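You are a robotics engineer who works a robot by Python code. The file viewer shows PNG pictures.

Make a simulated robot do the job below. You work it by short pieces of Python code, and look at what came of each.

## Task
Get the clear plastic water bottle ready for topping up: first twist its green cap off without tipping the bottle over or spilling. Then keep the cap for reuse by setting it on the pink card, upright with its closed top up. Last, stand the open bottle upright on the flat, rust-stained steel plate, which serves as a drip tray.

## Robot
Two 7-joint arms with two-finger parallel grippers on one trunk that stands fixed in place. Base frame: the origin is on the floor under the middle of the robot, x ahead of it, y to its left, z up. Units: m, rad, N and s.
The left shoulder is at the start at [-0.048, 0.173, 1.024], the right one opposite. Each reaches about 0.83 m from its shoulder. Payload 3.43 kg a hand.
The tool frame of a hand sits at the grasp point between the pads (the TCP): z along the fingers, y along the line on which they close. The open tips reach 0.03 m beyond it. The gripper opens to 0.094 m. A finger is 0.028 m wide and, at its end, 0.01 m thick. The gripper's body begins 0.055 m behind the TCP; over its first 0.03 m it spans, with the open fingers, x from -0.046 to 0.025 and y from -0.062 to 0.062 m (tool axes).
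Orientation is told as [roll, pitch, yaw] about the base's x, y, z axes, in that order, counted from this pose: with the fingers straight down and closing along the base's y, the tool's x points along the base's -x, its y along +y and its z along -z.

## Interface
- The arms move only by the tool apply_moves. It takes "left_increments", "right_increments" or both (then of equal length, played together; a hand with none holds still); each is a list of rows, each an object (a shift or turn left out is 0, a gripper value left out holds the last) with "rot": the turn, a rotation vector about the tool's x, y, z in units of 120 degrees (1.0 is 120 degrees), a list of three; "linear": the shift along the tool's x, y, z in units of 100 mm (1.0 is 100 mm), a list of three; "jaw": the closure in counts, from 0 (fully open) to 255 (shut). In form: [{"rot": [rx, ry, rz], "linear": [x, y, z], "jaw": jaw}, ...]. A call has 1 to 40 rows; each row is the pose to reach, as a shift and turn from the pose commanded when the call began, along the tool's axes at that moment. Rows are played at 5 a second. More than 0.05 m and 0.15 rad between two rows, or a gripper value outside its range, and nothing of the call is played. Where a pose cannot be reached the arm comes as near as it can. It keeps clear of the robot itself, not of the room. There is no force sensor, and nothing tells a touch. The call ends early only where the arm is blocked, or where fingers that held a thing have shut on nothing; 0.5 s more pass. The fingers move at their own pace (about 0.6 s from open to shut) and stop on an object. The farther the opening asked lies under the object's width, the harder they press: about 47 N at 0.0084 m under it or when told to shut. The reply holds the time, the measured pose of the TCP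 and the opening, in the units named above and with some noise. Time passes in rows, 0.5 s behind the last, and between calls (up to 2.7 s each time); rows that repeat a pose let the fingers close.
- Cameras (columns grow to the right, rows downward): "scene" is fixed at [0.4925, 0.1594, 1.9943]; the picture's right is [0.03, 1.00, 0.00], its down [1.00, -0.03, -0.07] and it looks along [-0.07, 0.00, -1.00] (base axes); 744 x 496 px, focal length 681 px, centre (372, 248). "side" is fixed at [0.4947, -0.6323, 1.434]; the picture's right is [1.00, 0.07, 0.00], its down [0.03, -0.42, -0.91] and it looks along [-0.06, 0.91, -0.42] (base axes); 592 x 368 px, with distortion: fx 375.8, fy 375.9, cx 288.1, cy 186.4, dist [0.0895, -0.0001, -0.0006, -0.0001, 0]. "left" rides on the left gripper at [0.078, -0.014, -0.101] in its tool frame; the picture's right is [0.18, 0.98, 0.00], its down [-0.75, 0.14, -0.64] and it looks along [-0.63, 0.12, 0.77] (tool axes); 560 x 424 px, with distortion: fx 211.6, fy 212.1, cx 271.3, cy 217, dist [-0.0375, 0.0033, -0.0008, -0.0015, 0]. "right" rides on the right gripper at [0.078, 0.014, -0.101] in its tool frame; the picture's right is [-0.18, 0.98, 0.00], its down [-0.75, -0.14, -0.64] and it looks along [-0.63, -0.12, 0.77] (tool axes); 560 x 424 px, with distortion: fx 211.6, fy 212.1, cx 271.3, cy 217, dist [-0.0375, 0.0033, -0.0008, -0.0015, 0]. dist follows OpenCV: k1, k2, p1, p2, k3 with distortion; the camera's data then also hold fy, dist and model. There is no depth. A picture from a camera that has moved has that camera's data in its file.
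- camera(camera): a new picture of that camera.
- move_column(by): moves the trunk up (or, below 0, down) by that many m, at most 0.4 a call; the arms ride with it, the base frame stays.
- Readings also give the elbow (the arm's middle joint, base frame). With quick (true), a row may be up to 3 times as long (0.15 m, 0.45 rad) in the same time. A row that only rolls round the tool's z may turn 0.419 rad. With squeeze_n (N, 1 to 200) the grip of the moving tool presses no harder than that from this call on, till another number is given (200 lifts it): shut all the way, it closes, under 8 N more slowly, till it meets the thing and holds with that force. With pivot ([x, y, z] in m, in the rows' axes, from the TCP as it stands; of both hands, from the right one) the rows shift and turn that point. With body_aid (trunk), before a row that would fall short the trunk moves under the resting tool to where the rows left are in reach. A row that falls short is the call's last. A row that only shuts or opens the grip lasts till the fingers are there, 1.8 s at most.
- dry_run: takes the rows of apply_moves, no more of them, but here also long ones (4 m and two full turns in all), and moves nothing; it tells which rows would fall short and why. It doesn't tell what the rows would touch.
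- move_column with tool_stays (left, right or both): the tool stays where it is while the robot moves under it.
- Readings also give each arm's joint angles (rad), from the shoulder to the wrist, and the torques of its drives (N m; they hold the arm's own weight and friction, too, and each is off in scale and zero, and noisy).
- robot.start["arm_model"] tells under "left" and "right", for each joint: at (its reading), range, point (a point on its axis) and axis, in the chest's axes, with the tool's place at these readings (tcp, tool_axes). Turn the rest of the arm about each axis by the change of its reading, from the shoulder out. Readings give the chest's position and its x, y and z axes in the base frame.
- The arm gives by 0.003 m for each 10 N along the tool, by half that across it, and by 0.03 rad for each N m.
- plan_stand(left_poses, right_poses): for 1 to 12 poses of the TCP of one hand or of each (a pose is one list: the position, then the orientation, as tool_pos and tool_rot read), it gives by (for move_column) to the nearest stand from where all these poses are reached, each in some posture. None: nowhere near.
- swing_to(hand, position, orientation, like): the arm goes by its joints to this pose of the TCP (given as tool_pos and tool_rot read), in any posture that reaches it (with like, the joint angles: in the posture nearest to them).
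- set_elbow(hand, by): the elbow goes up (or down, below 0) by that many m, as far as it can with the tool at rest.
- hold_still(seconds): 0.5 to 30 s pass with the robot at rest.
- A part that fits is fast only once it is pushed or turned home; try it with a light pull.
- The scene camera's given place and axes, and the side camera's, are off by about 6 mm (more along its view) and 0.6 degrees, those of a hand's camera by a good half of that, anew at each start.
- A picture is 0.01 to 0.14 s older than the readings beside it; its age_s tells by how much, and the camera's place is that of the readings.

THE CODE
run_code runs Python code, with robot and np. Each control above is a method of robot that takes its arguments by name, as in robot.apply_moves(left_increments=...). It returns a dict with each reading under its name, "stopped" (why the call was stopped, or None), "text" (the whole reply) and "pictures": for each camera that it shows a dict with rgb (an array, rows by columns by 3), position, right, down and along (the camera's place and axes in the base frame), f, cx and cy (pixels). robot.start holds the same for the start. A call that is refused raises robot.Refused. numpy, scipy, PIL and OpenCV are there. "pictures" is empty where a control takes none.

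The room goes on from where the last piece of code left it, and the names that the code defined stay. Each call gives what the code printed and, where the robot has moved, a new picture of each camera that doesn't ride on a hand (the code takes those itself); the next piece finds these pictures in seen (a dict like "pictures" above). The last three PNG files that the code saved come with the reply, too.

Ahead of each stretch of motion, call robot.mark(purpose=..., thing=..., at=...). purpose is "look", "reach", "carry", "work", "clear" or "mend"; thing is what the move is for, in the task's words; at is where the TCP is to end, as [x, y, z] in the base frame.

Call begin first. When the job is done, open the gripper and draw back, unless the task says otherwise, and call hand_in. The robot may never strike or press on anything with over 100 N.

Request:
begin()

```text
The code runs in /workdir/runs/start0.
time: 0.0
left_tool_pos: [0.2346, 0.184, 1.2831]
left_tool_rot: [0.001, -0.001, 0.0]
left_opening: 0.0939
left_joint angles: [0.593, -0.164, 0.986, 1.262, -0.255, 1.972, 0.265]
left_joint torques: [-1.66, -5.98, 2.03, -5.01, 0.06, 0.03, 0.01]
left_elbow: [-0.0186, 0.2404, 1.337]
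right_tool_pos: [0.296, -0.026, 1.2409]
right_tool_rot: [0.0, -0.001, -0.001]
right_opening: 0.0939
right_joint angles: [-0.826, 0.291, -0.04, 1.115, -0.34, 1.881, 0.682]
right_joint torques: [-3.72, -7.85, 1.64, -6.01, 0.07, 0.01, 0.07]
right_elbow: [0.0771, -0.1916, 1.3237]
trunk travel left (down, up): [-0.299, 0.036]
chest position: [-0.0781, 0.0001, 1.0273]
chest axes: [[0.9923, 0.0, -0.1239], [0.0, 1.0, 0.0], [0.1239, 0.0, 0.9923]]
at 0 s; pictures: scene, side
```

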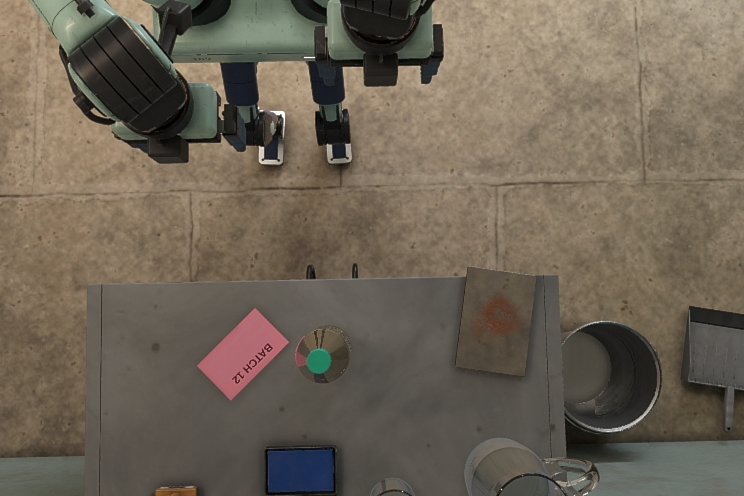

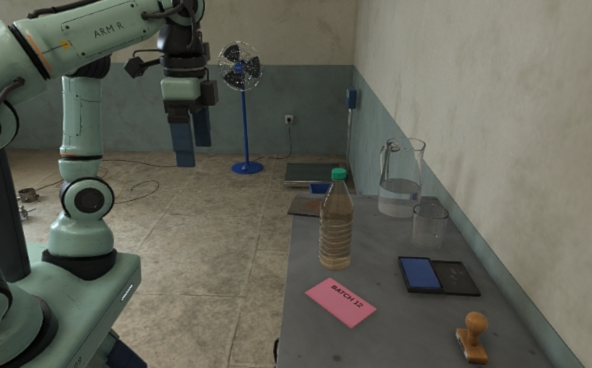

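```python
import numpy as np, cv2, json
from PIL import Image
s=robot.start
print(s.keys())
print(s['text'])
for k,v in s['pictures'].items():
    print(k,{kk:(vv if kk!='rgb' else vv.shape) for kk,vv in v.items()})
print(json.dumps(s['arm_model'],default=lambda o:np.array(o).tolist()))
sc=s['pictures']['scene']['rgb']; sd=s['pictures']['side']['rgb']
Image.fromarray(sc[250:496,170:620]).resize((1350,738),Image.LANCZOS).save('a.png')
Image.fromarray(sd[130:368,260:520]).resize((1040,952),Image.LANCZOS).save('b.png')
```

```text
dict_keys(['stopped', 'text', 'time', 'left_tool_pos', 'left_tool_rot', 'left_opening', 'left_joint angles', 'left_joint torques', 'left_elbow', 'right_tool_pos', 'right_tool_rot', 'right_opening', 'right_joint angles', 'right_joint torques', 'right_elbow', 'trunk travel left (down, up)', 'chest position', 'chest axes', 'pictures', 'arm_model'])
time: 0.0
left_tool_pos: [0.2346, 0.184, 1.2831]
left_tool_rot: [0.001, -0.001, 0.0]
left_opening: 0.0939
left_joint angles: [0.593, -0.164, 0.986, 1.262, -0.255, 1.972, 0.265]
left_joint torques: [-1.66, -5.98, 2.03, -5.01, 0.06, 0.03, 0.01]
left_elbow: [-0.0186, 0.2404, 1.337]
right_tool_pos: [0.296, -0.026, 1.2409]
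right_tool_rot: [0.0, -0.001, -0.001]
right_opening: 0.0939
right_joint angles: [-0.826, 0.291, -0.04, 1.115, -0.34, 1.881, 0.682]
right_joint torques: [-3.72, -7.85, 1.64, -6.01, 0.07, 0.01, 0.07]
right_elbow: [0.0771, -0.1916, 1.3237]
trunk travel left (down, up): [-0.299, 0.036]
chest position: [-0.0781, 0.0001, 1.0273]
chest axes: [[0.9923, 0.0, -0.1239], [0.0, 1.0, 0.0], [0.1239, 0.0, 0.9923]]
scene {'position': array([0.4925, 0.1594, 1.9943]), 'right': array([0.0302, 0.9995, 0.    ]), 'down': array([ 0.9969, -0.0301, -0.0723]), 'along': array([-0.0723,  0.0022, -0.9974]), 'f': 681.4, 'cx': 372.0, 'cy': 248.0, 'age_s': 0.105, 'rgb': (496, 744, 3)}
right {'position': array([ 0.219 , -0.0113,  1.3423]), 'right': array([ 1.849e-01,  9.827e-01, -8.000e-04]), 'down': array([ 0.7538, -0.1413,  0.6418]), 'along': array([ 0.6306, -0.1193, -0.7669]), 'f': 211.6, 'cx': 271.3, 'cy': 217.0, 'fy': 212.1, 'dist': array([-0.0375,  0.0033, -0.0008, -0.0015,  0.    ]), 'model': 'radial', 'age_s': 0.101, 'rgb': (424, 560, 3)}
left {'position': array([0.1559, 0.1691, 1.3834]), 'right': array([-1.850e-01,  9.828e-01, -2.000e-04]), 'down': array([0.7524, 0.1417, 0.6432]), 'along': array([ 0.6322,  0.1187, -0.7656]), 'f': 211.6, 'cx': 271.3, 'cy': 217.0, 'fy': 212.1, 'dist': array([-0.0375,  0.0033, -0.0008, -0.0015,  0.    ]), 'model': 'radial', 'age_s': 0.126, 'rgb': (424, 560, 3)}
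side {'position': array([ 0.4947, -0.6323,  1.434 ]), 'right': array([0.9979, 0.065 , 0.    ]), 'down': array([ 0.0273, -0.4194, -0.9074]), 'along': array([-0.059 ,  0.9055, -0.4203]), 'f': 375.8, 'cx': 288.1, 'cy': 186.4, 'fy': 375.9, 'dist': array([ 0.0895, -0.0001, -0.0006, -0.0001,  0.    ]), 'model': 'radial', 'age_s': 0.107, 'rgb': (368, 592, 3)}
{"left": {"at": [0.59271, -0.16389, 0.98646, 1.26152, -0.25447, 1.97309, 0.26494], "range": [[-2.25147, 2.25147], [-1.46608, 2.05949], [-2.56563, 2.56563], [0.03491, 2.56563], [-2.86234, 2.86234], [-2.00713, 2.00713], [-3.00197, 3.00197]], "point": [[0.03, 0.1192, -0.1485], [0.03, 0.1734, 0.0], [0.0169, 0.1979, 0.0927], [0.0189, 0.2431, 0.3166], [0.0837, 0.2323, 0.3941], [0.2522, 0.1836, 0.4951], [0.2609, 0.1835, 0.4256]], "axis": [[0.0, 0.3429, 0.9394], [-0.5586, 0.7792, -0.2844], [0.1354, -0.2527, -0.958], [0.3745, 0.9083, -0.1866], [-0.8326, 0.2408, -0.4988], [0.2597, 0.9651, 0.0324], [-0.1242, 0.0001, 0.9923]], "slides": [false, false, false, false, false, false, false], "tcp": [0.2777, 0.1835, 0.2917], "tool_axes": [[-0.9923, -0.0002, -0.1242], [-0.0001, 1.0, -0.0001], [0.1242, -0.0001, -0.9923]]}, "right": {"at": [-0.82484, 0.29077, -0.03944, 1.11492, -0.33982, 1.88112, 0.68295], "range": [[-2.25147, 2.25147], [-1.46608, 2.05949], [-2.56563, 2.56563], [0.03491, 2.56563], [-2.86234, 2.86234], [-2.00713, 2.00713], [-3.00197, 3.00197]], "point": [[0.03, -0.1192, -0.1485], [0.03, -0.1734, 0.0], [0.0488, -0.1861, 0.094], [0.1168, -0.1896, 0.3121], [0.1786, -0.148, 0.3813], [0.3192, -0.0263, 0.4611], [0.3279, -0.0263, 0.3917]], "axis": [[0.0, 0.3429, -0.9394], [-0.7345, 0.6375, 0.2327], [0.1945, -0.1308, 0.9722], [-0.7082, 0.667, 0.2314], [0.695, 0.601, 0.3946], [-0.6263, 0.7756, -0.0783], [0.1241, 0.0001, -0.9923]], "slides":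 [false, false, false, false, false, false, false], "tcp": [0.3447, -0.0263, 0.2577], "tool_axes": [[-0.9923, -0.0001, -0.1241], [-0.0001, 1.0, 0.0001], [0.1241, 0.0001, -0.9923]]}}
at 0 s; pictures: a.png, b.png
```

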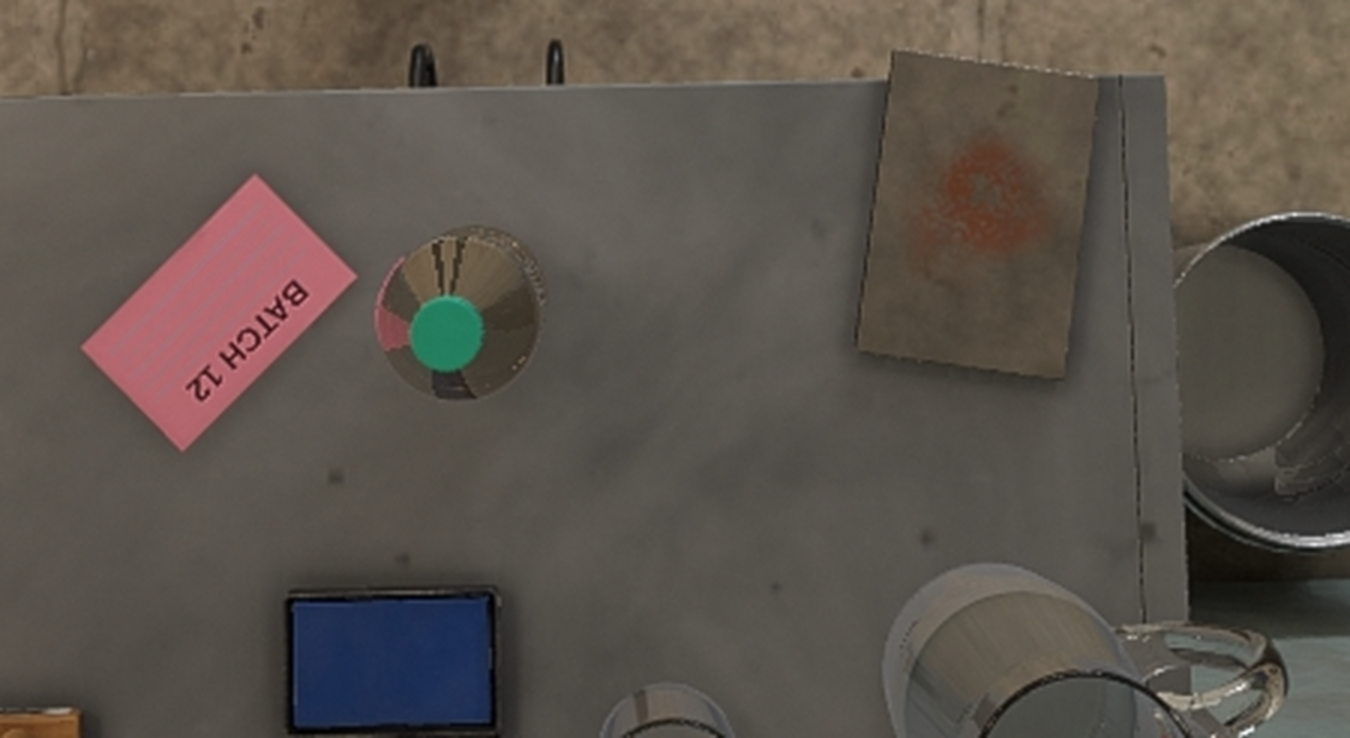

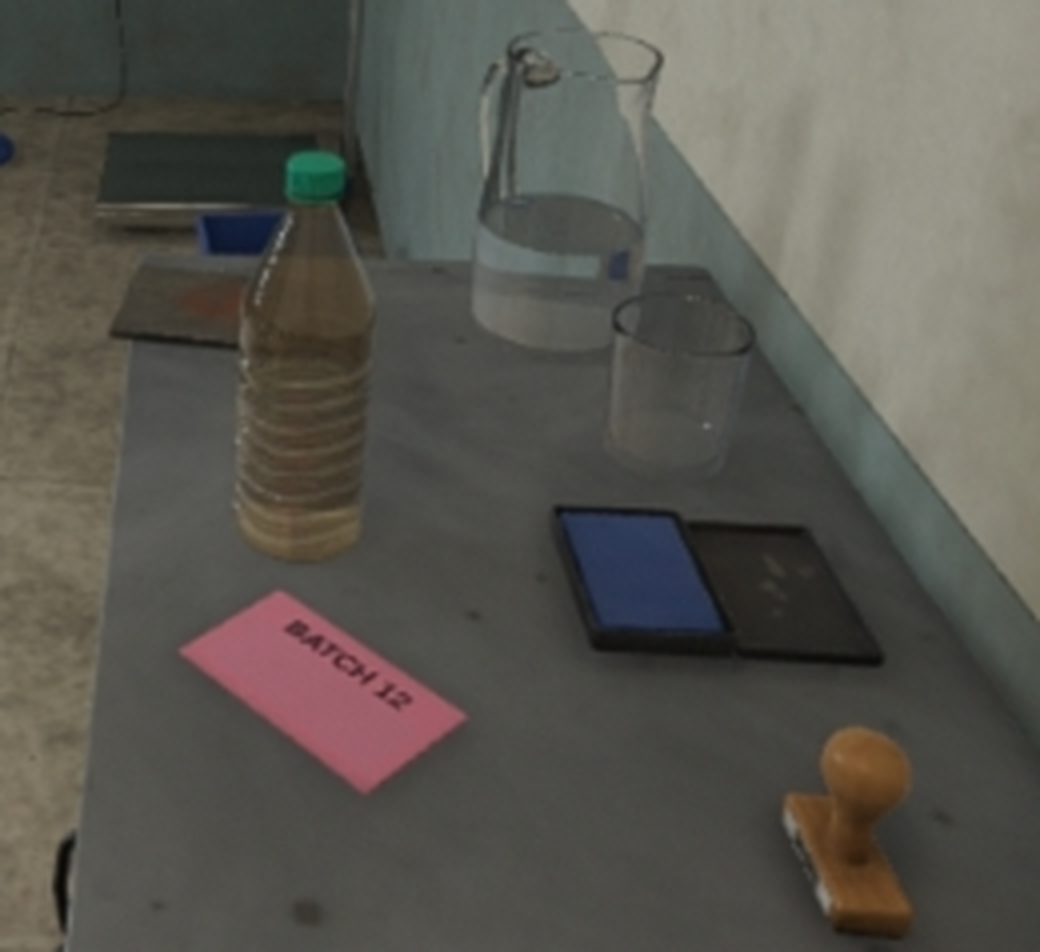

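```python
P=s['pictures']
Image.fromarray(np.hstack([P['left']['rgb'],P['right']['rgb']])).resize((2240,848),Image.LANCZOS).save('a.png')
def crop(img,x0,y0,x1,y1,k,name=None,grid=10):
    im=cv2.resize(img[y0:y1,x0:x1],None,fx=k,fy=k,interpolation=cv2.INTER_CUBIC).copy()
    if grid:
        for x in range((x0//grid+1)*grid,x1,grid):
            X=int((x-x0+0.5)*k); cv2.line(im,(X,0),(X,8),(255,255,0),1); cv2.putText(im,str(x),(X-12,20),0,0.35,(255,255,0),1)
        for y in range((y0//grid+1)*grid,y1,grid):
            Y=int((y-y0+0.5)*k); cv2.line(im,(0,Y),(8,Y),(255,255,0),1); cv2.putText(im,str(y),(10,Y+4),0,0.35,(255,255,0),1)
    if name: Image.fromarray(im).save(name)
    return im
def avg(cam,n=6):
    ps=[robot.camera(camera=cam)['pictures'][cam] for i in range(n)]
    p=dict(ps[-1]); p['rgb']=np.mean([q['rgb'].astype(float) for q in ps],0).round().astype(np.uint8); return p
SC=avg('scene'); SD=avg('side')
crop(SD['rgb'],280,160,390,335,7,'b.png');
crop(SC['rgb'],185,295,365,410,7,'c.png');
print(robot.camera(camera='scene')['text'])
```

```text
taken
at 0 s; pictures: b.png, c.png
```

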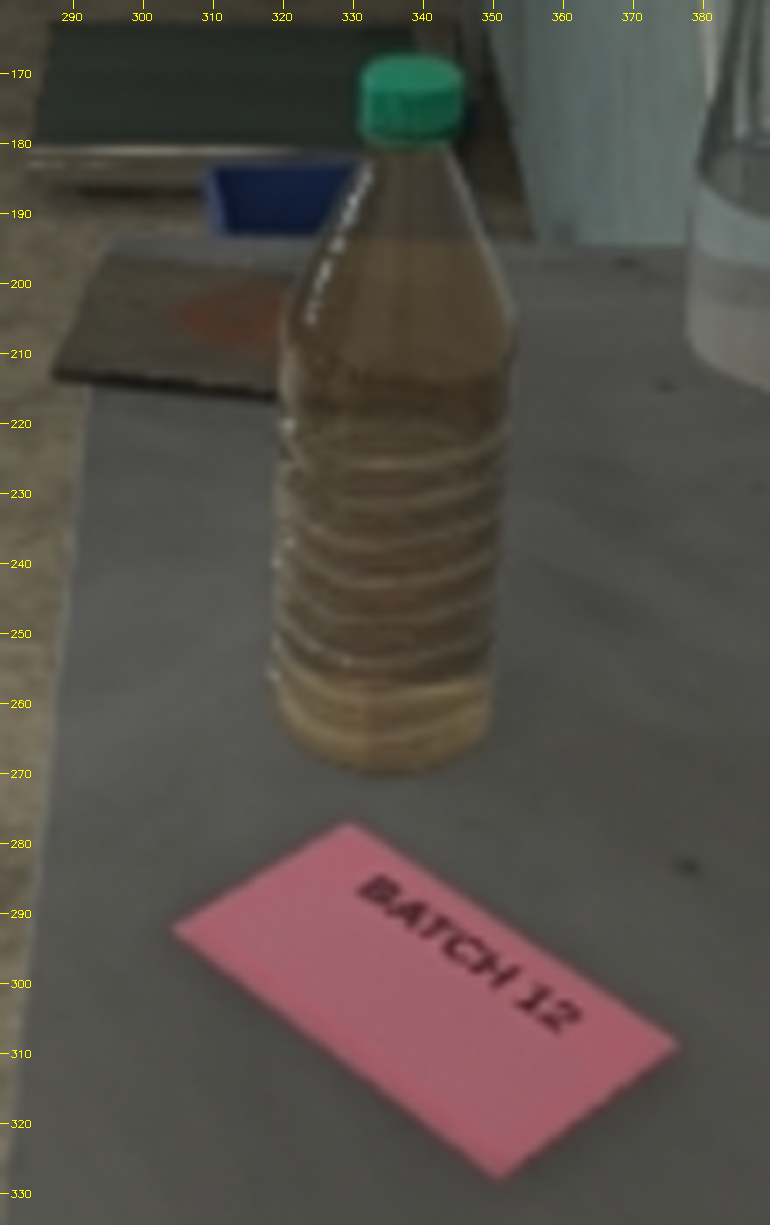

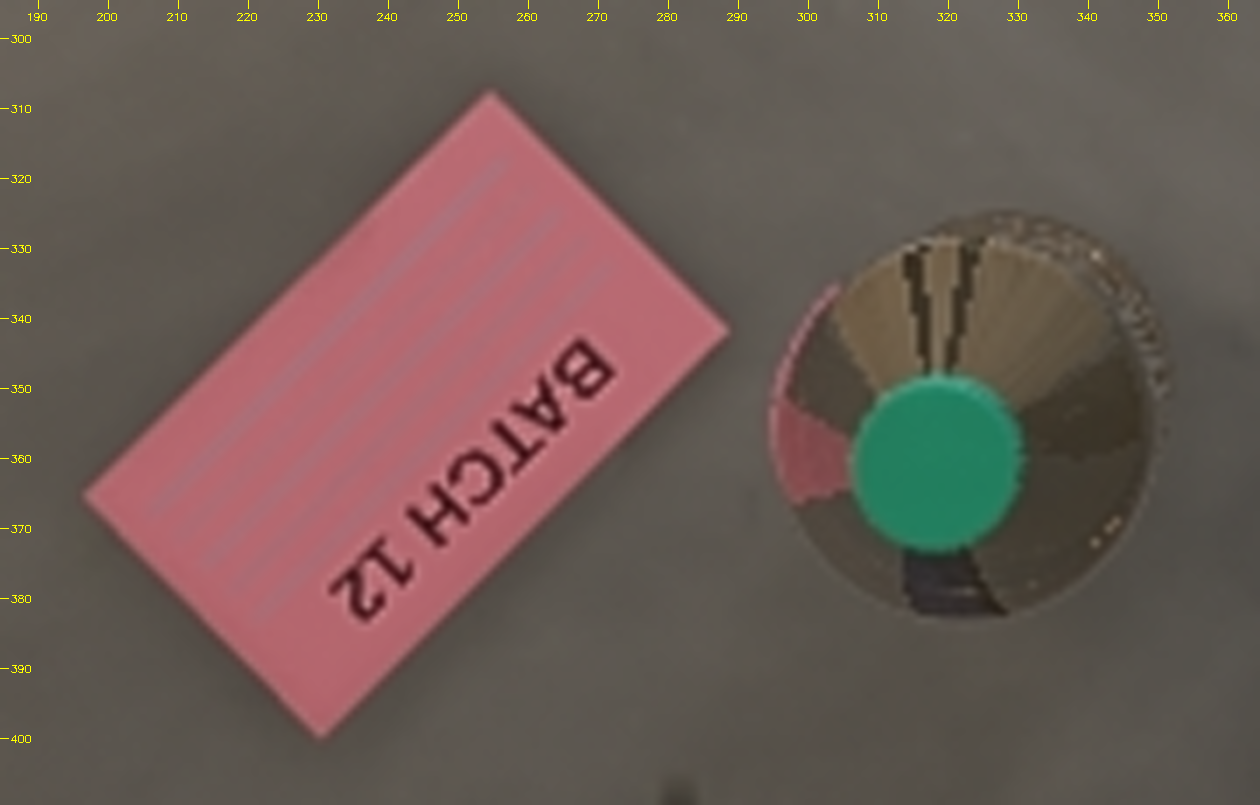

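```python
L0=avg('left'); R0=avg('right')
crop(L0['rgb'],0,0,560,424,2,'l.png',grid=40); crop(R0['rgb'],0,0,560,424,2,'r.png',grid=40)
def Kd(p):
    return np.array([[p['f'],0,p['cx']],[0,p.get('fy',p['f']),p['cy']],[0,0,1.]]), np.array(p.get('dist',np.zeros(5)),float)
def Rc(p): return np.array([p['right'],p['down'],p['along']]).T
def ray(p,uv):
    K,d=Kd(p); n=cv2.undistortPointsIter(np.array([[uv]],float),K,d,None,None,(3,50,1e-9))[0,0]
    v=Rc(p)@np.array([n[0],n[1],1]); return np.array(p['position']),v/np.linalg.norm(v)
def proj(p,X):
    K,d=Kd(p); X=np.atleast_2d(X); c=(X-p['position'])@Rc(p)
    return cv2.projectPoints(c.astype(float),np.zeros(3),np.zeros(3),K,d)[0][:,0]
def tri(obs):
    A=np.zeros((3,3));b=np.zeros(3);rs=[ray(p,uv) for p,uv in obs]
    for o,v in rs:
        M=np.eye(3)-np.outer(v,v);A+=M;b+=M@o
    X=np.linalg.solve(A,b); return X,[np.linalg.norm(np.cross(X-o,v)) for o,v in rs]
def onz(p,uv,z):
    o,v=ray(p,uv); return o+v*(z-o[2])/v[2]
np.set_printoptions(precision=4,suppress=True,linewidth=150)
for n,a,b in [('c1',(254.7,307.2),(303.8,292.2)),('c2',(289,341.7),(329.5,276.6)),('c3',(230.3,400.3),(377,308.8)),('c4',(196.2,365.3),(351,328.4)),('cap',(318.2,361.3),(338.6,170.7))]:
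    print(n,tri([(SC,a),(SD,b)]))
```

```text
c1 (array([ 0.4947, -0.0258,  0.9173]), [np.float64(0.007604222993458368), np.float64(0.0076042229934582825)])
c2 (array([0.5493, 0.0274, 0.9174]), [np.float64(0.008496294658373834), np.float64(0.008496294658373775)])
c3 (array([ 0.636 , -0.0645,  0.9205]), [np.float64(0.009277845538187373), np.float64(0.009277845538187423)])
c4 (array([ 0.5815, -0.1173,  0.9206]), [np.float64(0.008289197615335), np.float64(0.00828919761533483)])
cap (array([0.5608, 0.0905, 1.138 ]), [np.float64(0.008929641166942191), np.float64(0.00892964116694225)])
at 0 s; pictures: l.png, r.png
```

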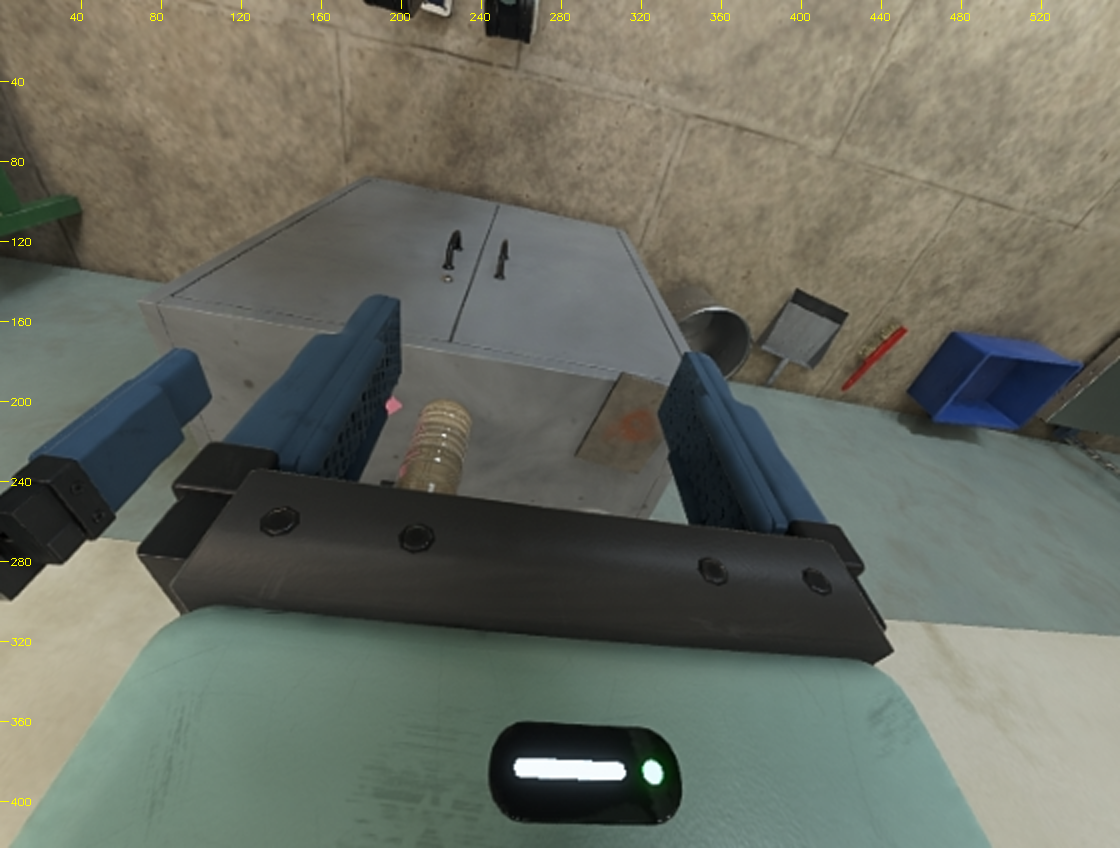

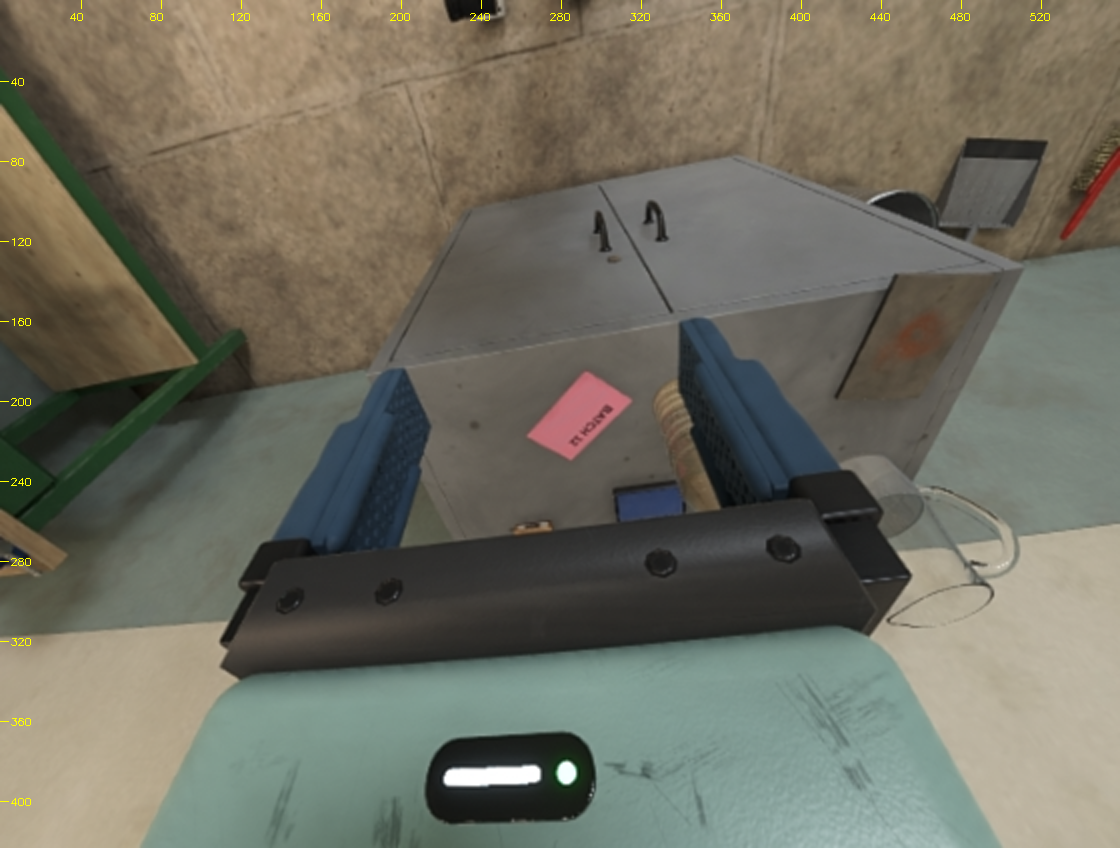

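```python
crop(R0['rgb'],170,140,380,280,6,'a1.png');crop(R0['rgb'],380,110,530,250,7,'a2.png');crop(L0['rgb'],160,135,370,260,6,'a3.png');
```

```text
at 0 s; pictures: a1.png, a2.png, a3.png
```

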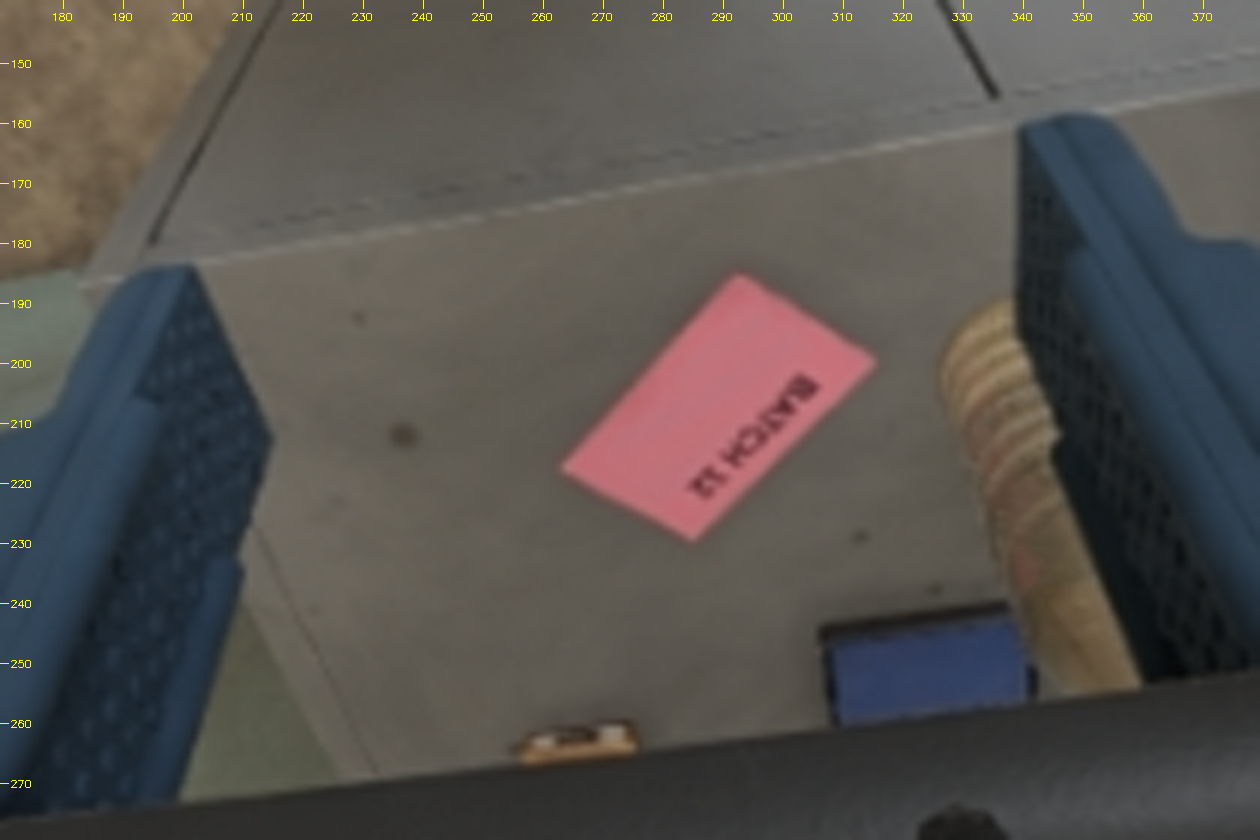

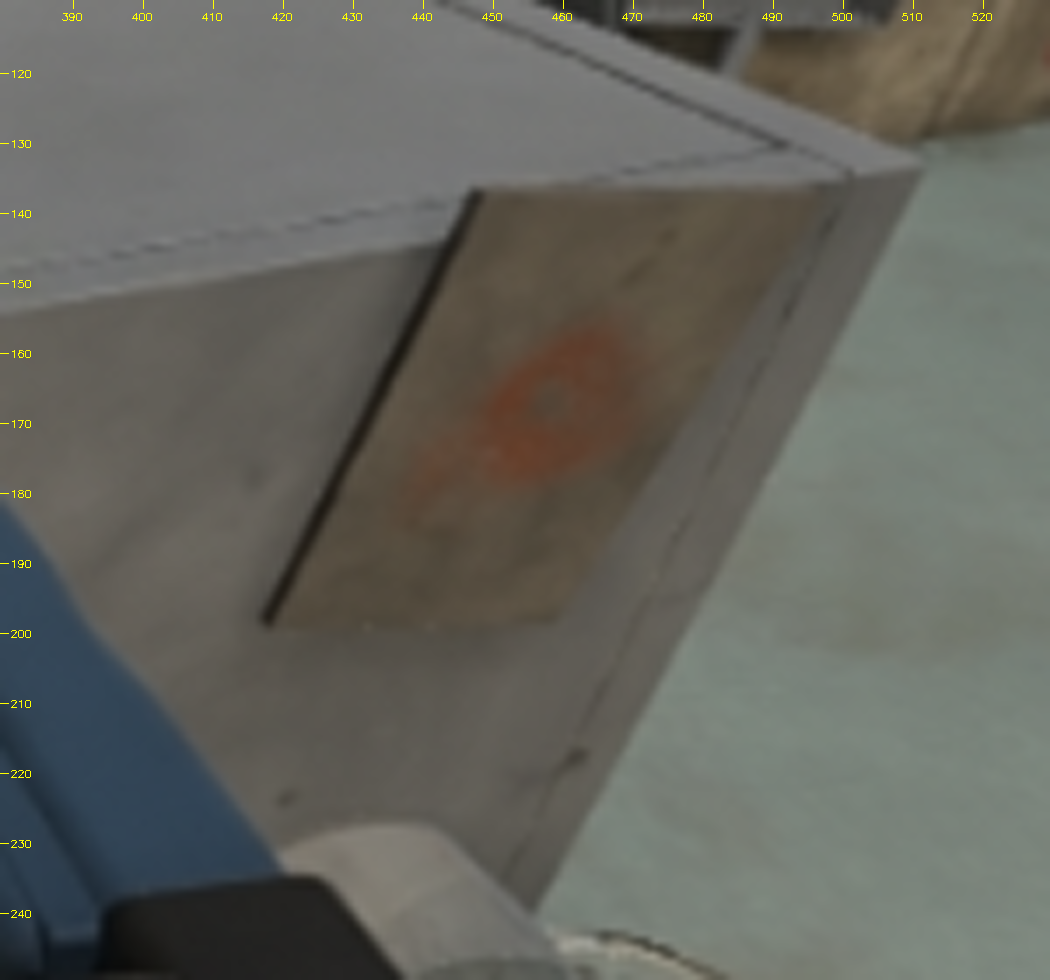

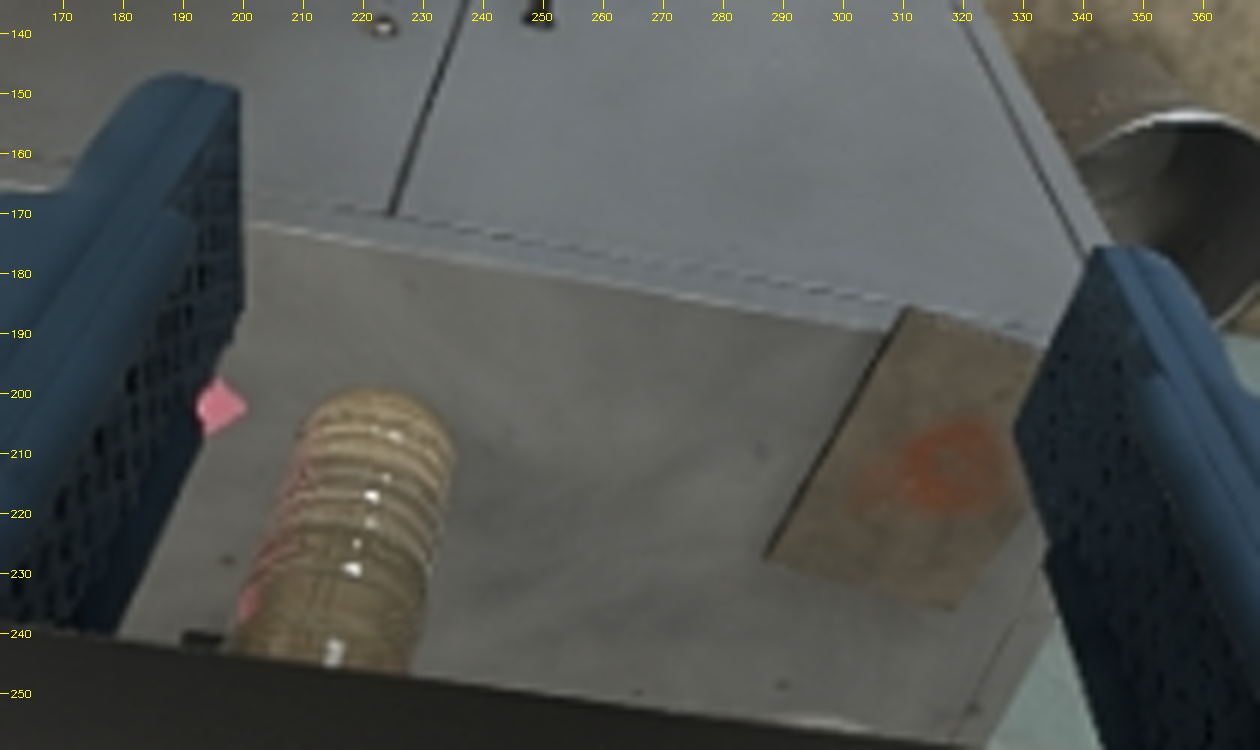

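```python
crop(SC['rgb'],440,255,580,390,7,'b1.png');crop(SD['rgb'],120,40,240,180,7,'b2.png');crop(SC['rgb'],90,0,460,180,3,'b3.png',grid=20);
```

```text
at 0 s; pictures: b1.png, b2.png, b3.png
```

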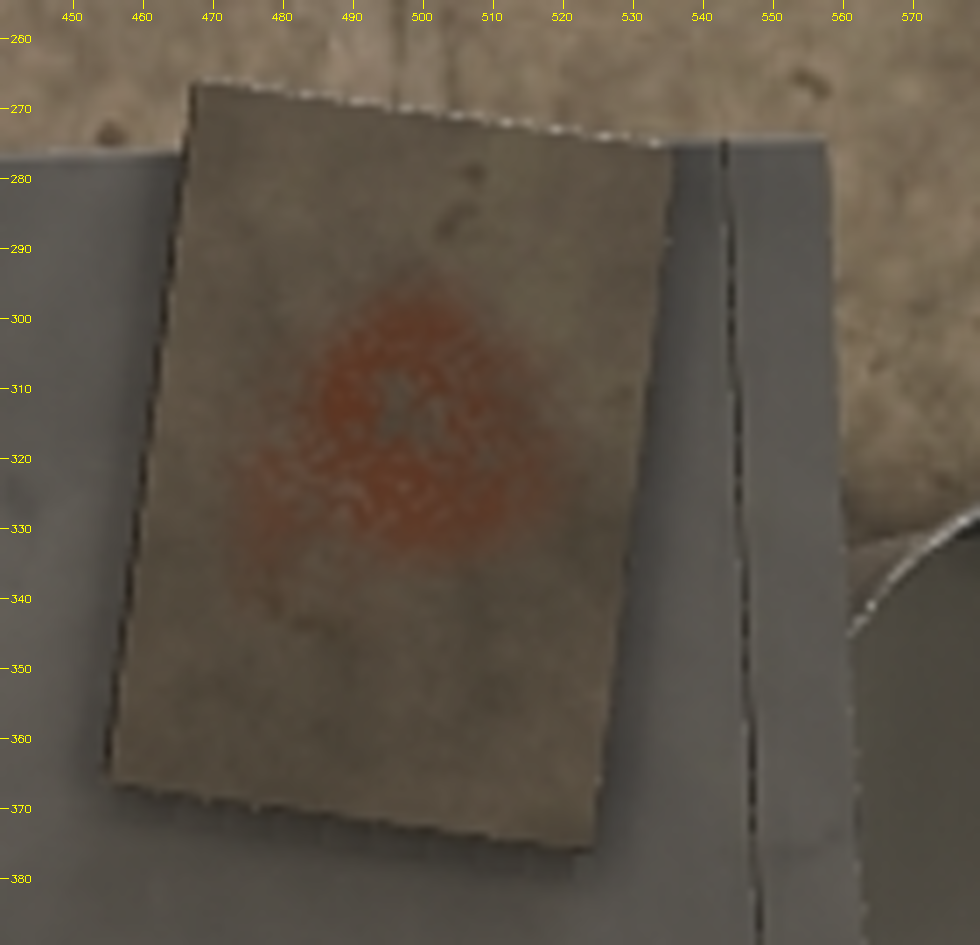

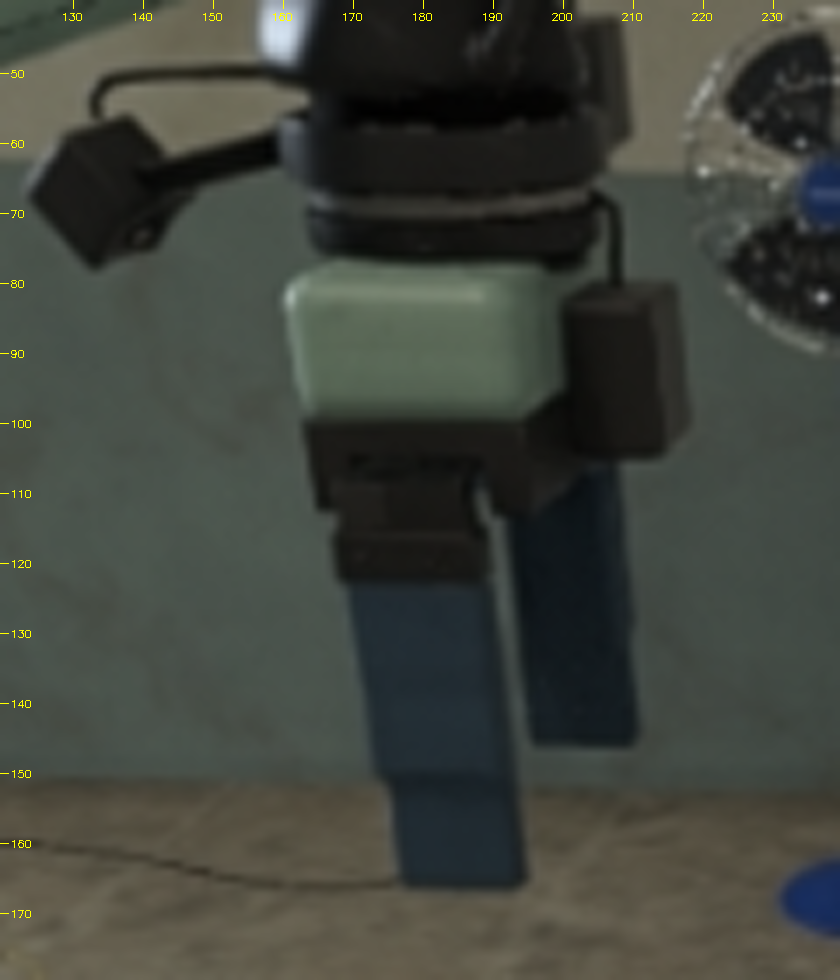

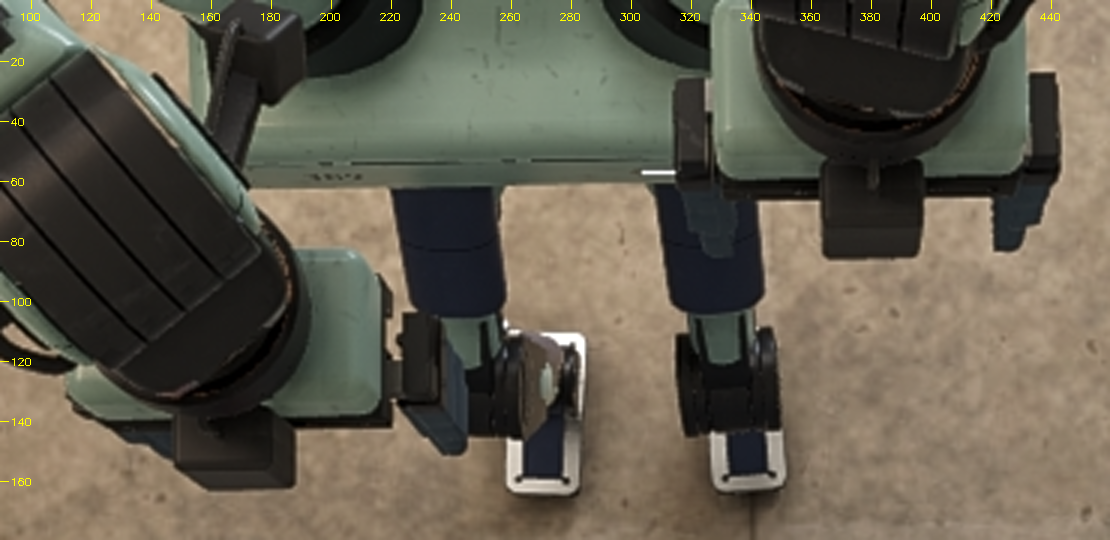

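```python
from scipy.spatial.transform import Rotation as Rot
from scipy.optimize import least_squares
R00=np.diag([-1.,1,-1])
def RT(rpy): return Rot.from_euler('xyz',rpy).as_matrix()@R00
def RPY(R): return Rot.from_matrix(R@R00.T).as_euler('xyz')
def pose(r,h): return np.array(r[h+'_tool_pos']),RT(r[h+'_tool_rot'])
# views: name -> (cam, pic)
views={'SC':('scene',SC),'SD':('side',SD),'L0':('left',L0),'R0':('right',R0)}
def spot(p,uv,r=4):
    g=p['rgb'].astype(float).mean(2); u,v=int(round(uv[0])),int(round(uv[1]))
    w=g[v-r:v+r+1,u-r:u+r+1]; w=np.clip(np.median(w)-w-0.3*(np.median(w)-w.min()),0,None)
    yy,xx=np.mgrid[v-r:v+r+1,u-r:u+r+1]; return ((w*xx).sum()/w.sum(),(w*yy).sum()/w.sum())
feat={ # name: (plane, obs)
'c1':('t',{'SC':(254.7,307.2),'SD':(303.8,292.2),'R0':(292.8,184.6)}),
'c2':('t',{'SC':(289,341.7),'SD':(329.5,276.6),'R0':(316.2,199.6),'L0':(201,202.3)}),
'c3':('t',{'SC':(230.3,400.3),'SD':(377,308.8),'R0':(285.2,230)}),
'c4':('t',{'SC':(196.2,365.3),'SD':(351,328.4),'R0':(262.7,217.6)}),
's1':('t',{'SC':spot(SC,(155,347),7),'SD':spot(SD,(336.5,358),6),'R0':spot(R0,(236.8,212))}),
's2':('t',{'SC':spot(SC,(281.5,408.5),5),'SD':spot(SD,(377.7,283.3)),'R0':spot(R0,(313,228.8)),'L0':spot(L0,(197.5,227.8),3)}),
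's3':('t',{'SC':spot(SC,(478.5,428.7),5),'SD':spot(SD,(374.7,214.4),3),'R0':spot(R0,(420.5,223.5),3),'L0':spot(L0,(290,248.7),3)}),
's4':('t',{'SC':(552.3,426.8),'SD':(369.3,197),'R0':(461.8,217.7),'L0':(321.7,252.7)}),
'tc':('t',{'SC':(558,274.3),'R0':(511.5,133),'SD':(295,193.2)}),
'p1':('p',{'SC':(467.7,265.8),'SD':(287,212.4),'R0':(448.6,136.5),'L0':(311.3,185.5)}),
'p2':('p',{'SC':(535.8,275.3),'SD':(294.6,195.6),'R0':(498.3,135.8)}),
'p3':('p',{'SC':(524.3,376),'R0':(459.5,198.5),'L0':(318.7,236.3)}),
'p4':('p',{'SC':(455.3,366.2),'R0':(418.6,199.3),'L0':(287.3,227.8)}),
'cap':(None,{'SC':(318.2,361.3),'SD':(338.6,170.7)}),
}
# finger landmarks: (view, hand pose, sx, y, uv, sigma)
pl,pr=pose(s,'left'),pose(s,'right')
fing=[('R0',pr,1,-.047,(201.5,183.1),1.),('R0',pr,-1,-.047,(215.3,212.8),1.),('R0',pr,1,.047,(339.3,159.7),1.),('R0',pr,-1,.047,(338.7,195),2.5),
('L0',pl,1,-.047,(199.7,148.7),1.),('L0',pl,-1,-.047,(200.3,185.5),1.5),('L0',pl,1,.047,(341.7,175.1),1.),('L0',pl,-1,.047,(328.3,205.8),1.),
('SD',pr,1,-.056,(177,166.5),.7),('SD',pr,-1,-.056,(195,166.5),.7),('SD',pr,1,.047,(195.3,146.2),.7),('SD',pr,-1,.047,(211,146.2),.7),
('SC',pl,-1,.052,(425.5,83),1.),('SC',pl,-1,-.052,(329,85.3),1.),('SC',pr,-1,.052,(241,151),1.)]
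cams=['scene','side','left','right']
def corr(p,d):
    q=dict(p); R=Rc(p); q['position']=np.array(p['position'])+R@d[:3]; R2=R@Rot.from_rotvec(d[3:]).as_matrix()
    q['right'],q['down'],q['along']=R2.T; return q
def BA(verbose=True):
    names=list(feat)
    X0=[tri([(views[v][1],uv) for v,uv in feat[n][1].items()])[0] for n in names]
    x0=np.r_[np.zeros(24),0.92,0.925,0.013,0.03,np.ravel(X0)]
    def res(x,show=False):
        D={c:x[6*i:6*i+6] for i,c in enumerate(cams)}; V={k:corr(p,D[c]) for k,(c,p) in views.items()}
        r=[]
        for c in cams:
            k=1 if c in('scene','side') else .55
            r+=list(D[c]/(k*np.array([.004,.004,.008,.007,.007,.007])))
        r+=[(x[26]-.0135)/.001,(x[27]-.03)/.0007]
        for i,n in enumerate(names):
            X=x[28+3*i:31+3*i]; pln,ob=feat[n]
            if pln: r.append((X[2]-x[24 if pln=='t' else 25])/.0005)
            for v,uv in ob.items():
                e=proj(V[v],X)[0]-uv; r+=list(e/.5)
                if show and np.abs(e).max()>.7: print(n,v,e)
        for v,(p,R),sx,y,uv,sg in fing:
            e=proj(V[v],p+R@[sx*x[26],y,x[27]])[0]-uv; r+=list(e/sg)
            if show and np.abs(e).max()>.7: print('f',v,sx,y,e)
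        return np.array(r)
    o=least_squares(res,x0,x_scale=.01,loss='soft_l1',f_scale=2); x=o.x; res(x,verbose)
    C=np.sqrt(np.diag(np.linalg.inv(o.jac.T@o.jac)))
    D={c:x[6*i:6*i+6] for i,c in enumerate(cams)}
    PT={n:x[28+3*i:31+3*i] for i,n in enumerate(names)}
    if verbose:
        print('cost',o.cost); 
        for c in cams: print(c,D[c])
        print('planes',x[24:28],C[24:28])
        for i,n in enumerate(names): print(n,PT[n],C[28+3*i:31+3*i])
    return D,PT,x[24],x[25]
D,PT,zt,zp=BA()
print(np.linalg.norm(PT['c1']-PT['c2']),np.linalg.norm(PT['c3']-PT['c2']))
```

```text
tc R0 [ 0.7053 -0.1814]
f R0 -1 0.047 [-0.4917 -1.1863]
f L0 1 0.047 [ 0.2613 -0.7257]
f SC -1 -0.052 [ 1.0575 -0.2821]
f SC -1 0.052 [-0.779   0.3449]
cost 25.2468715572521
scene [ 0.0054 -0.0026  0.0152  0.012   0.009  -0.0061]
side [ 0.0005  0.0004 -0.0053  0.0014  0.0012  0.0095]
left [ 0.0007  0.0027  0.0059 -0.0013  0.0024 -0.0007]
right [-0.0008 -0.0038  0.0003 -0.0005  0.0025  0.0055]
planes [0.9008 0.9068 0.0137 0.0298] [0.0025 0.0026 0.0003 0.0007]
c1 [ 0.4871 -0.0091  0.901 ] [0.0016 0.0011 0.0025]
c2 [0.5424 0.0439 0.901 ] [0.0019 0.0011 0.0025]
c3 [ 0.6309 -0.0486  0.901 ] [0.0023 0.0013 0.0025]
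c4 [ 0.5754 -0.1016  0.9009] [0.002  0.0014 0.0025]
s1 [ 0.545  -0.166   0.9005] [0.0019 0.0015 0.0025]
s2 [0.6457 0.0303 0.9006] [0.0024 0.0013 0.0025]
s3 [0.6844 0.336  0.9007] [0.0027 0.002  0.0025]
s4 [0.6844 0.4508 0.9007] [0.0028 0.0026 0.0026]
tc [0.4476 0.4707 0.9006] [0.0018 0.0026 0.0025]
p1 [0.4299 0.3278 0.9066] [0.0015 0.0018 0.0026]
p2 [0.4472 0.4354 0.9069] [0.0018 0.0024 0.0026]
p3 [0.6043 0.4098 0.9069] [0.0024 0.0023 0.0026]
p4 [0.5866 0.3026 0.9069] [0.0022 0.0017 0.0026]
cap [0.5558 0.1051 1.1313] [0.0016 0.001  0.0016]
0.07658680286474014 0.12799699232456271
at 0 s; pictures: none, as the robot has not moved
```

```python
V={k:corr(p,D[c]) for k,(c,p) in views.items()}
def circ(c,r,z,n=60):
    a=np.linspace(0,2*np.pi,n); return np.c_[c[0]+r*np.cos(a),c[1]+r*np.sin(a),np.full(n,z)]
def over(p,box,k,curves,name=None,grid=10):
    im=crop(p['rgb'],*box,k,grid=grid)
    for cv in curves:
        u=(proj(p,cv)-[box[0],box[1]]+.5)*k
        for q in u: cv2.circle(im,(int(q[0]),int(q[1])),1,(255,0,0),-1)
    if name: Image.fromarray(im).save(name)
    return im
B=PT['cap'].copy()
cur=[circ(B,.015,B[2]),circ(B,.015,B[2]-.016),circ(B,.0365,zt+.003),circ(B,.0365,zt+.15)]
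over(V['SD'],(300,160,375,280),8,cur,'o1.png');over(V['SC'],(280,310,370,400),8,cur,'o2.png');over(V['L0'],(180,185,260,260),8,cur,'o3.png');
for n,a,b in [('jug',(500,470),(398,208)),('glass',(392,497),(427,241))]: print(n,onz(V['SC'],a,zt),onz(V['SD'],b,zt))
print(np.mean([PT['p%d'%i] for i in (1,2,3,4)],0),np.mean([PT['c%d'%i] for i in (1,2,3,4)],0))
```

```text
jug [0.7477 0.3671 0.9008] [0.7589 0.3801 0.9008]
glass [0.7838 0.1987 0.9008] [0.7948 0.2039 0.9008]
[0.517  0.3689 0.9068] [ 0.5589 -0.0288  0.901 ]
at 0 s; pictures: o1.png, o2.png, o3.png
```

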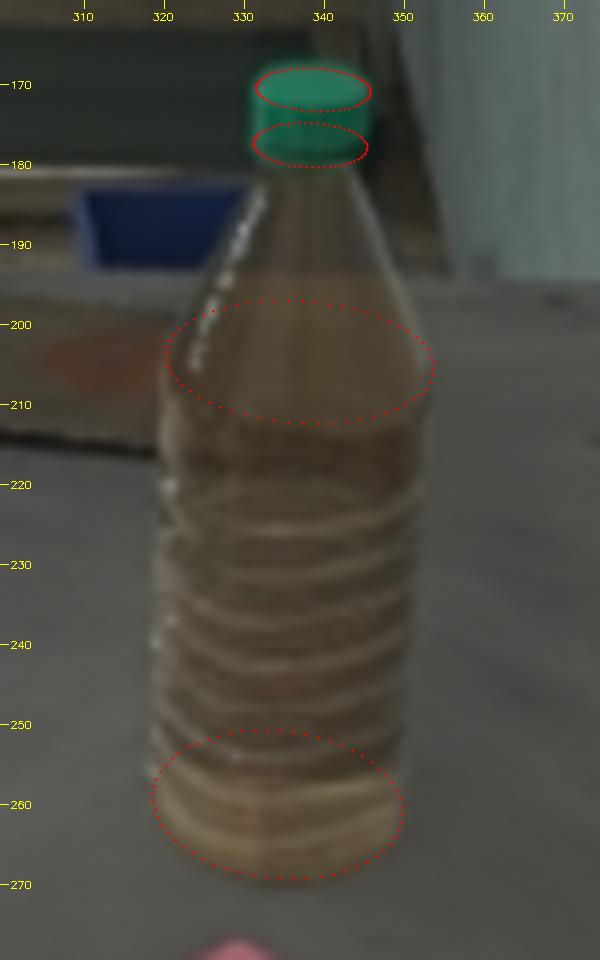

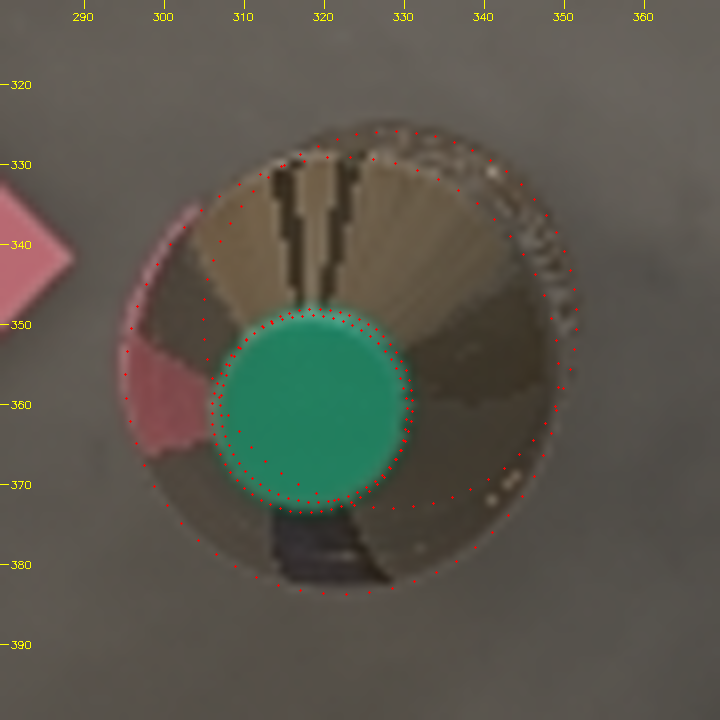

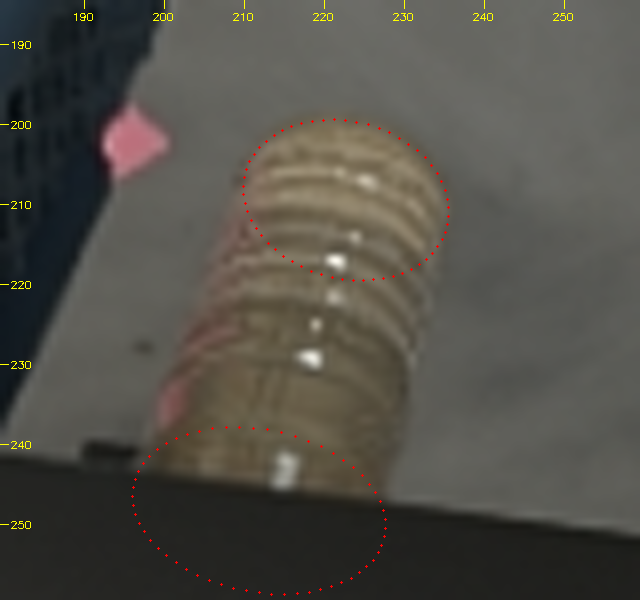

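```python
B=np.array([0.5553,0.105,1.1315])
AM=s['arm_model']
def fk(h,q,r=None,allp=False):
    m=AM[h]; r=r or s
    Rm=np.eye(3); t=np.zeros(3); pts=[]
    for i in range(7):
        a=np.array(m['axis'][i]);a=a/np.linalg.norm(a);p=np.array(m['point'][i]); Ri=Rot.from_rotvec(a*(q[i]-m['at'][i])).as_matrix()
        pts.append(Rm@p+t)
        t=t+Rm@(p-Ri@p); Rm=Rm@Ri
    C=np.array(r['chest axes']).T; c=np.array(r['chest position'])
    p=C@(Rm@np.array(m['tcp'])+t)+c; R=C@Rm@np.array(m['tool_axes']).T
    return (p,R,np.array(pts)@C.T+c) if allp else (p,R)
for h in('left','right'): print(fk(h,s[h+'_joint angles'],allp=True))
def tryc(f,**k):
    try: return f(**k)['text']
    except robot.Refused as e: return 'REF '+str(e)
for p in ([.555,.105,1.147],[.49,0,1.147],[.49,-.15,1.147],[.42,0.0,1.16],[.559,-.029,.932],[.54,-.02,.932]):
    print(p,tryc(robot.plan_stand,right_poses=[p+[0,0,0]]))
def side_R(yaw,pitch=0,up=1):
    z=np.array([np.cos(yaw)*np.cos(pitch),np.sin(yaw)*np.cos(pitch),-np.sin(pitch)])
    y=-up*np.array([-np.sin(yaw),np.cos(yaw),0]); return np.array([np.cross(y,z),y,z]).T
print(side_R(0))
for up in (1,-1):
  for yaw in (0,-.5,-.9):
    print(up,yaw,tryc(robot.plan_stand,left_poses=[[.555,.105,.99]+list(RPY(side_R(yaw,0.02,up)))]))
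```

```text
(array([0.2338, 0.1838, 1.2822]), array([[-1.    , -0.001 ,  0.0009],
       [-0.0011,  1.    ,  0.0003],
       [-0.0009,  0.0004, -1.    ]]), array([[-0.0667,  0.1193,  0.8762],
       [-0.0483,  0.1735,  1.0236],
       [-0.0499,  0.198 ,  1.1172],
       [-0.0201,  0.2432,  1.3391],
       [ 0.0538,  0.2324,  1.408 ],
       [ 0.2336,  0.1838,  1.4872],
       [ 0.2337,  0.1837,  1.4171]]))
(array([ 0.2958, -0.026 ,  1.2403]), array([[-1.    , -0.0016,  0.0005],
       [-0.0016,  1.    , -0.0002],
       [-0.0005, -0.0002, -1.    ]]), array([[-0.0667, -0.1191,  0.8762],
       [-0.0483, -0.1733,  1.0236],
       [-0.018 , -0.186 ,  1.1145],
       [ 0.0764, -0.1894,  1.3226],
       [ 0.1463, -0.1477,  1.3836],
       [ 0.2956, -0.0259,  1.4453],
       [ 0.2957, -0.0259,  1.3754]]))
[0.555, 0.105, 1.147] by: None
[0.49, 0, 1.147] by: None
[0.49, -0.15, 1.147] by: None
[0.42, 0.0, 1.16] by: None
[0.559, -0.029, 0.932] by: None
[0.54, -0.02, 0.932] by: None
[[ 0.  0.  1.]
 [ 0. -1.  0.]
 [ 1. -0. -0.]]
1 0 by: 0.0
1 -0.5 by: 0.0
1 -0.9 by: 0.0
-1 0 by: 0.0
-1 -0.5 by: 0.0
-1 -0.9 by: 0.0
at 0 s; pictures: scene, side
```

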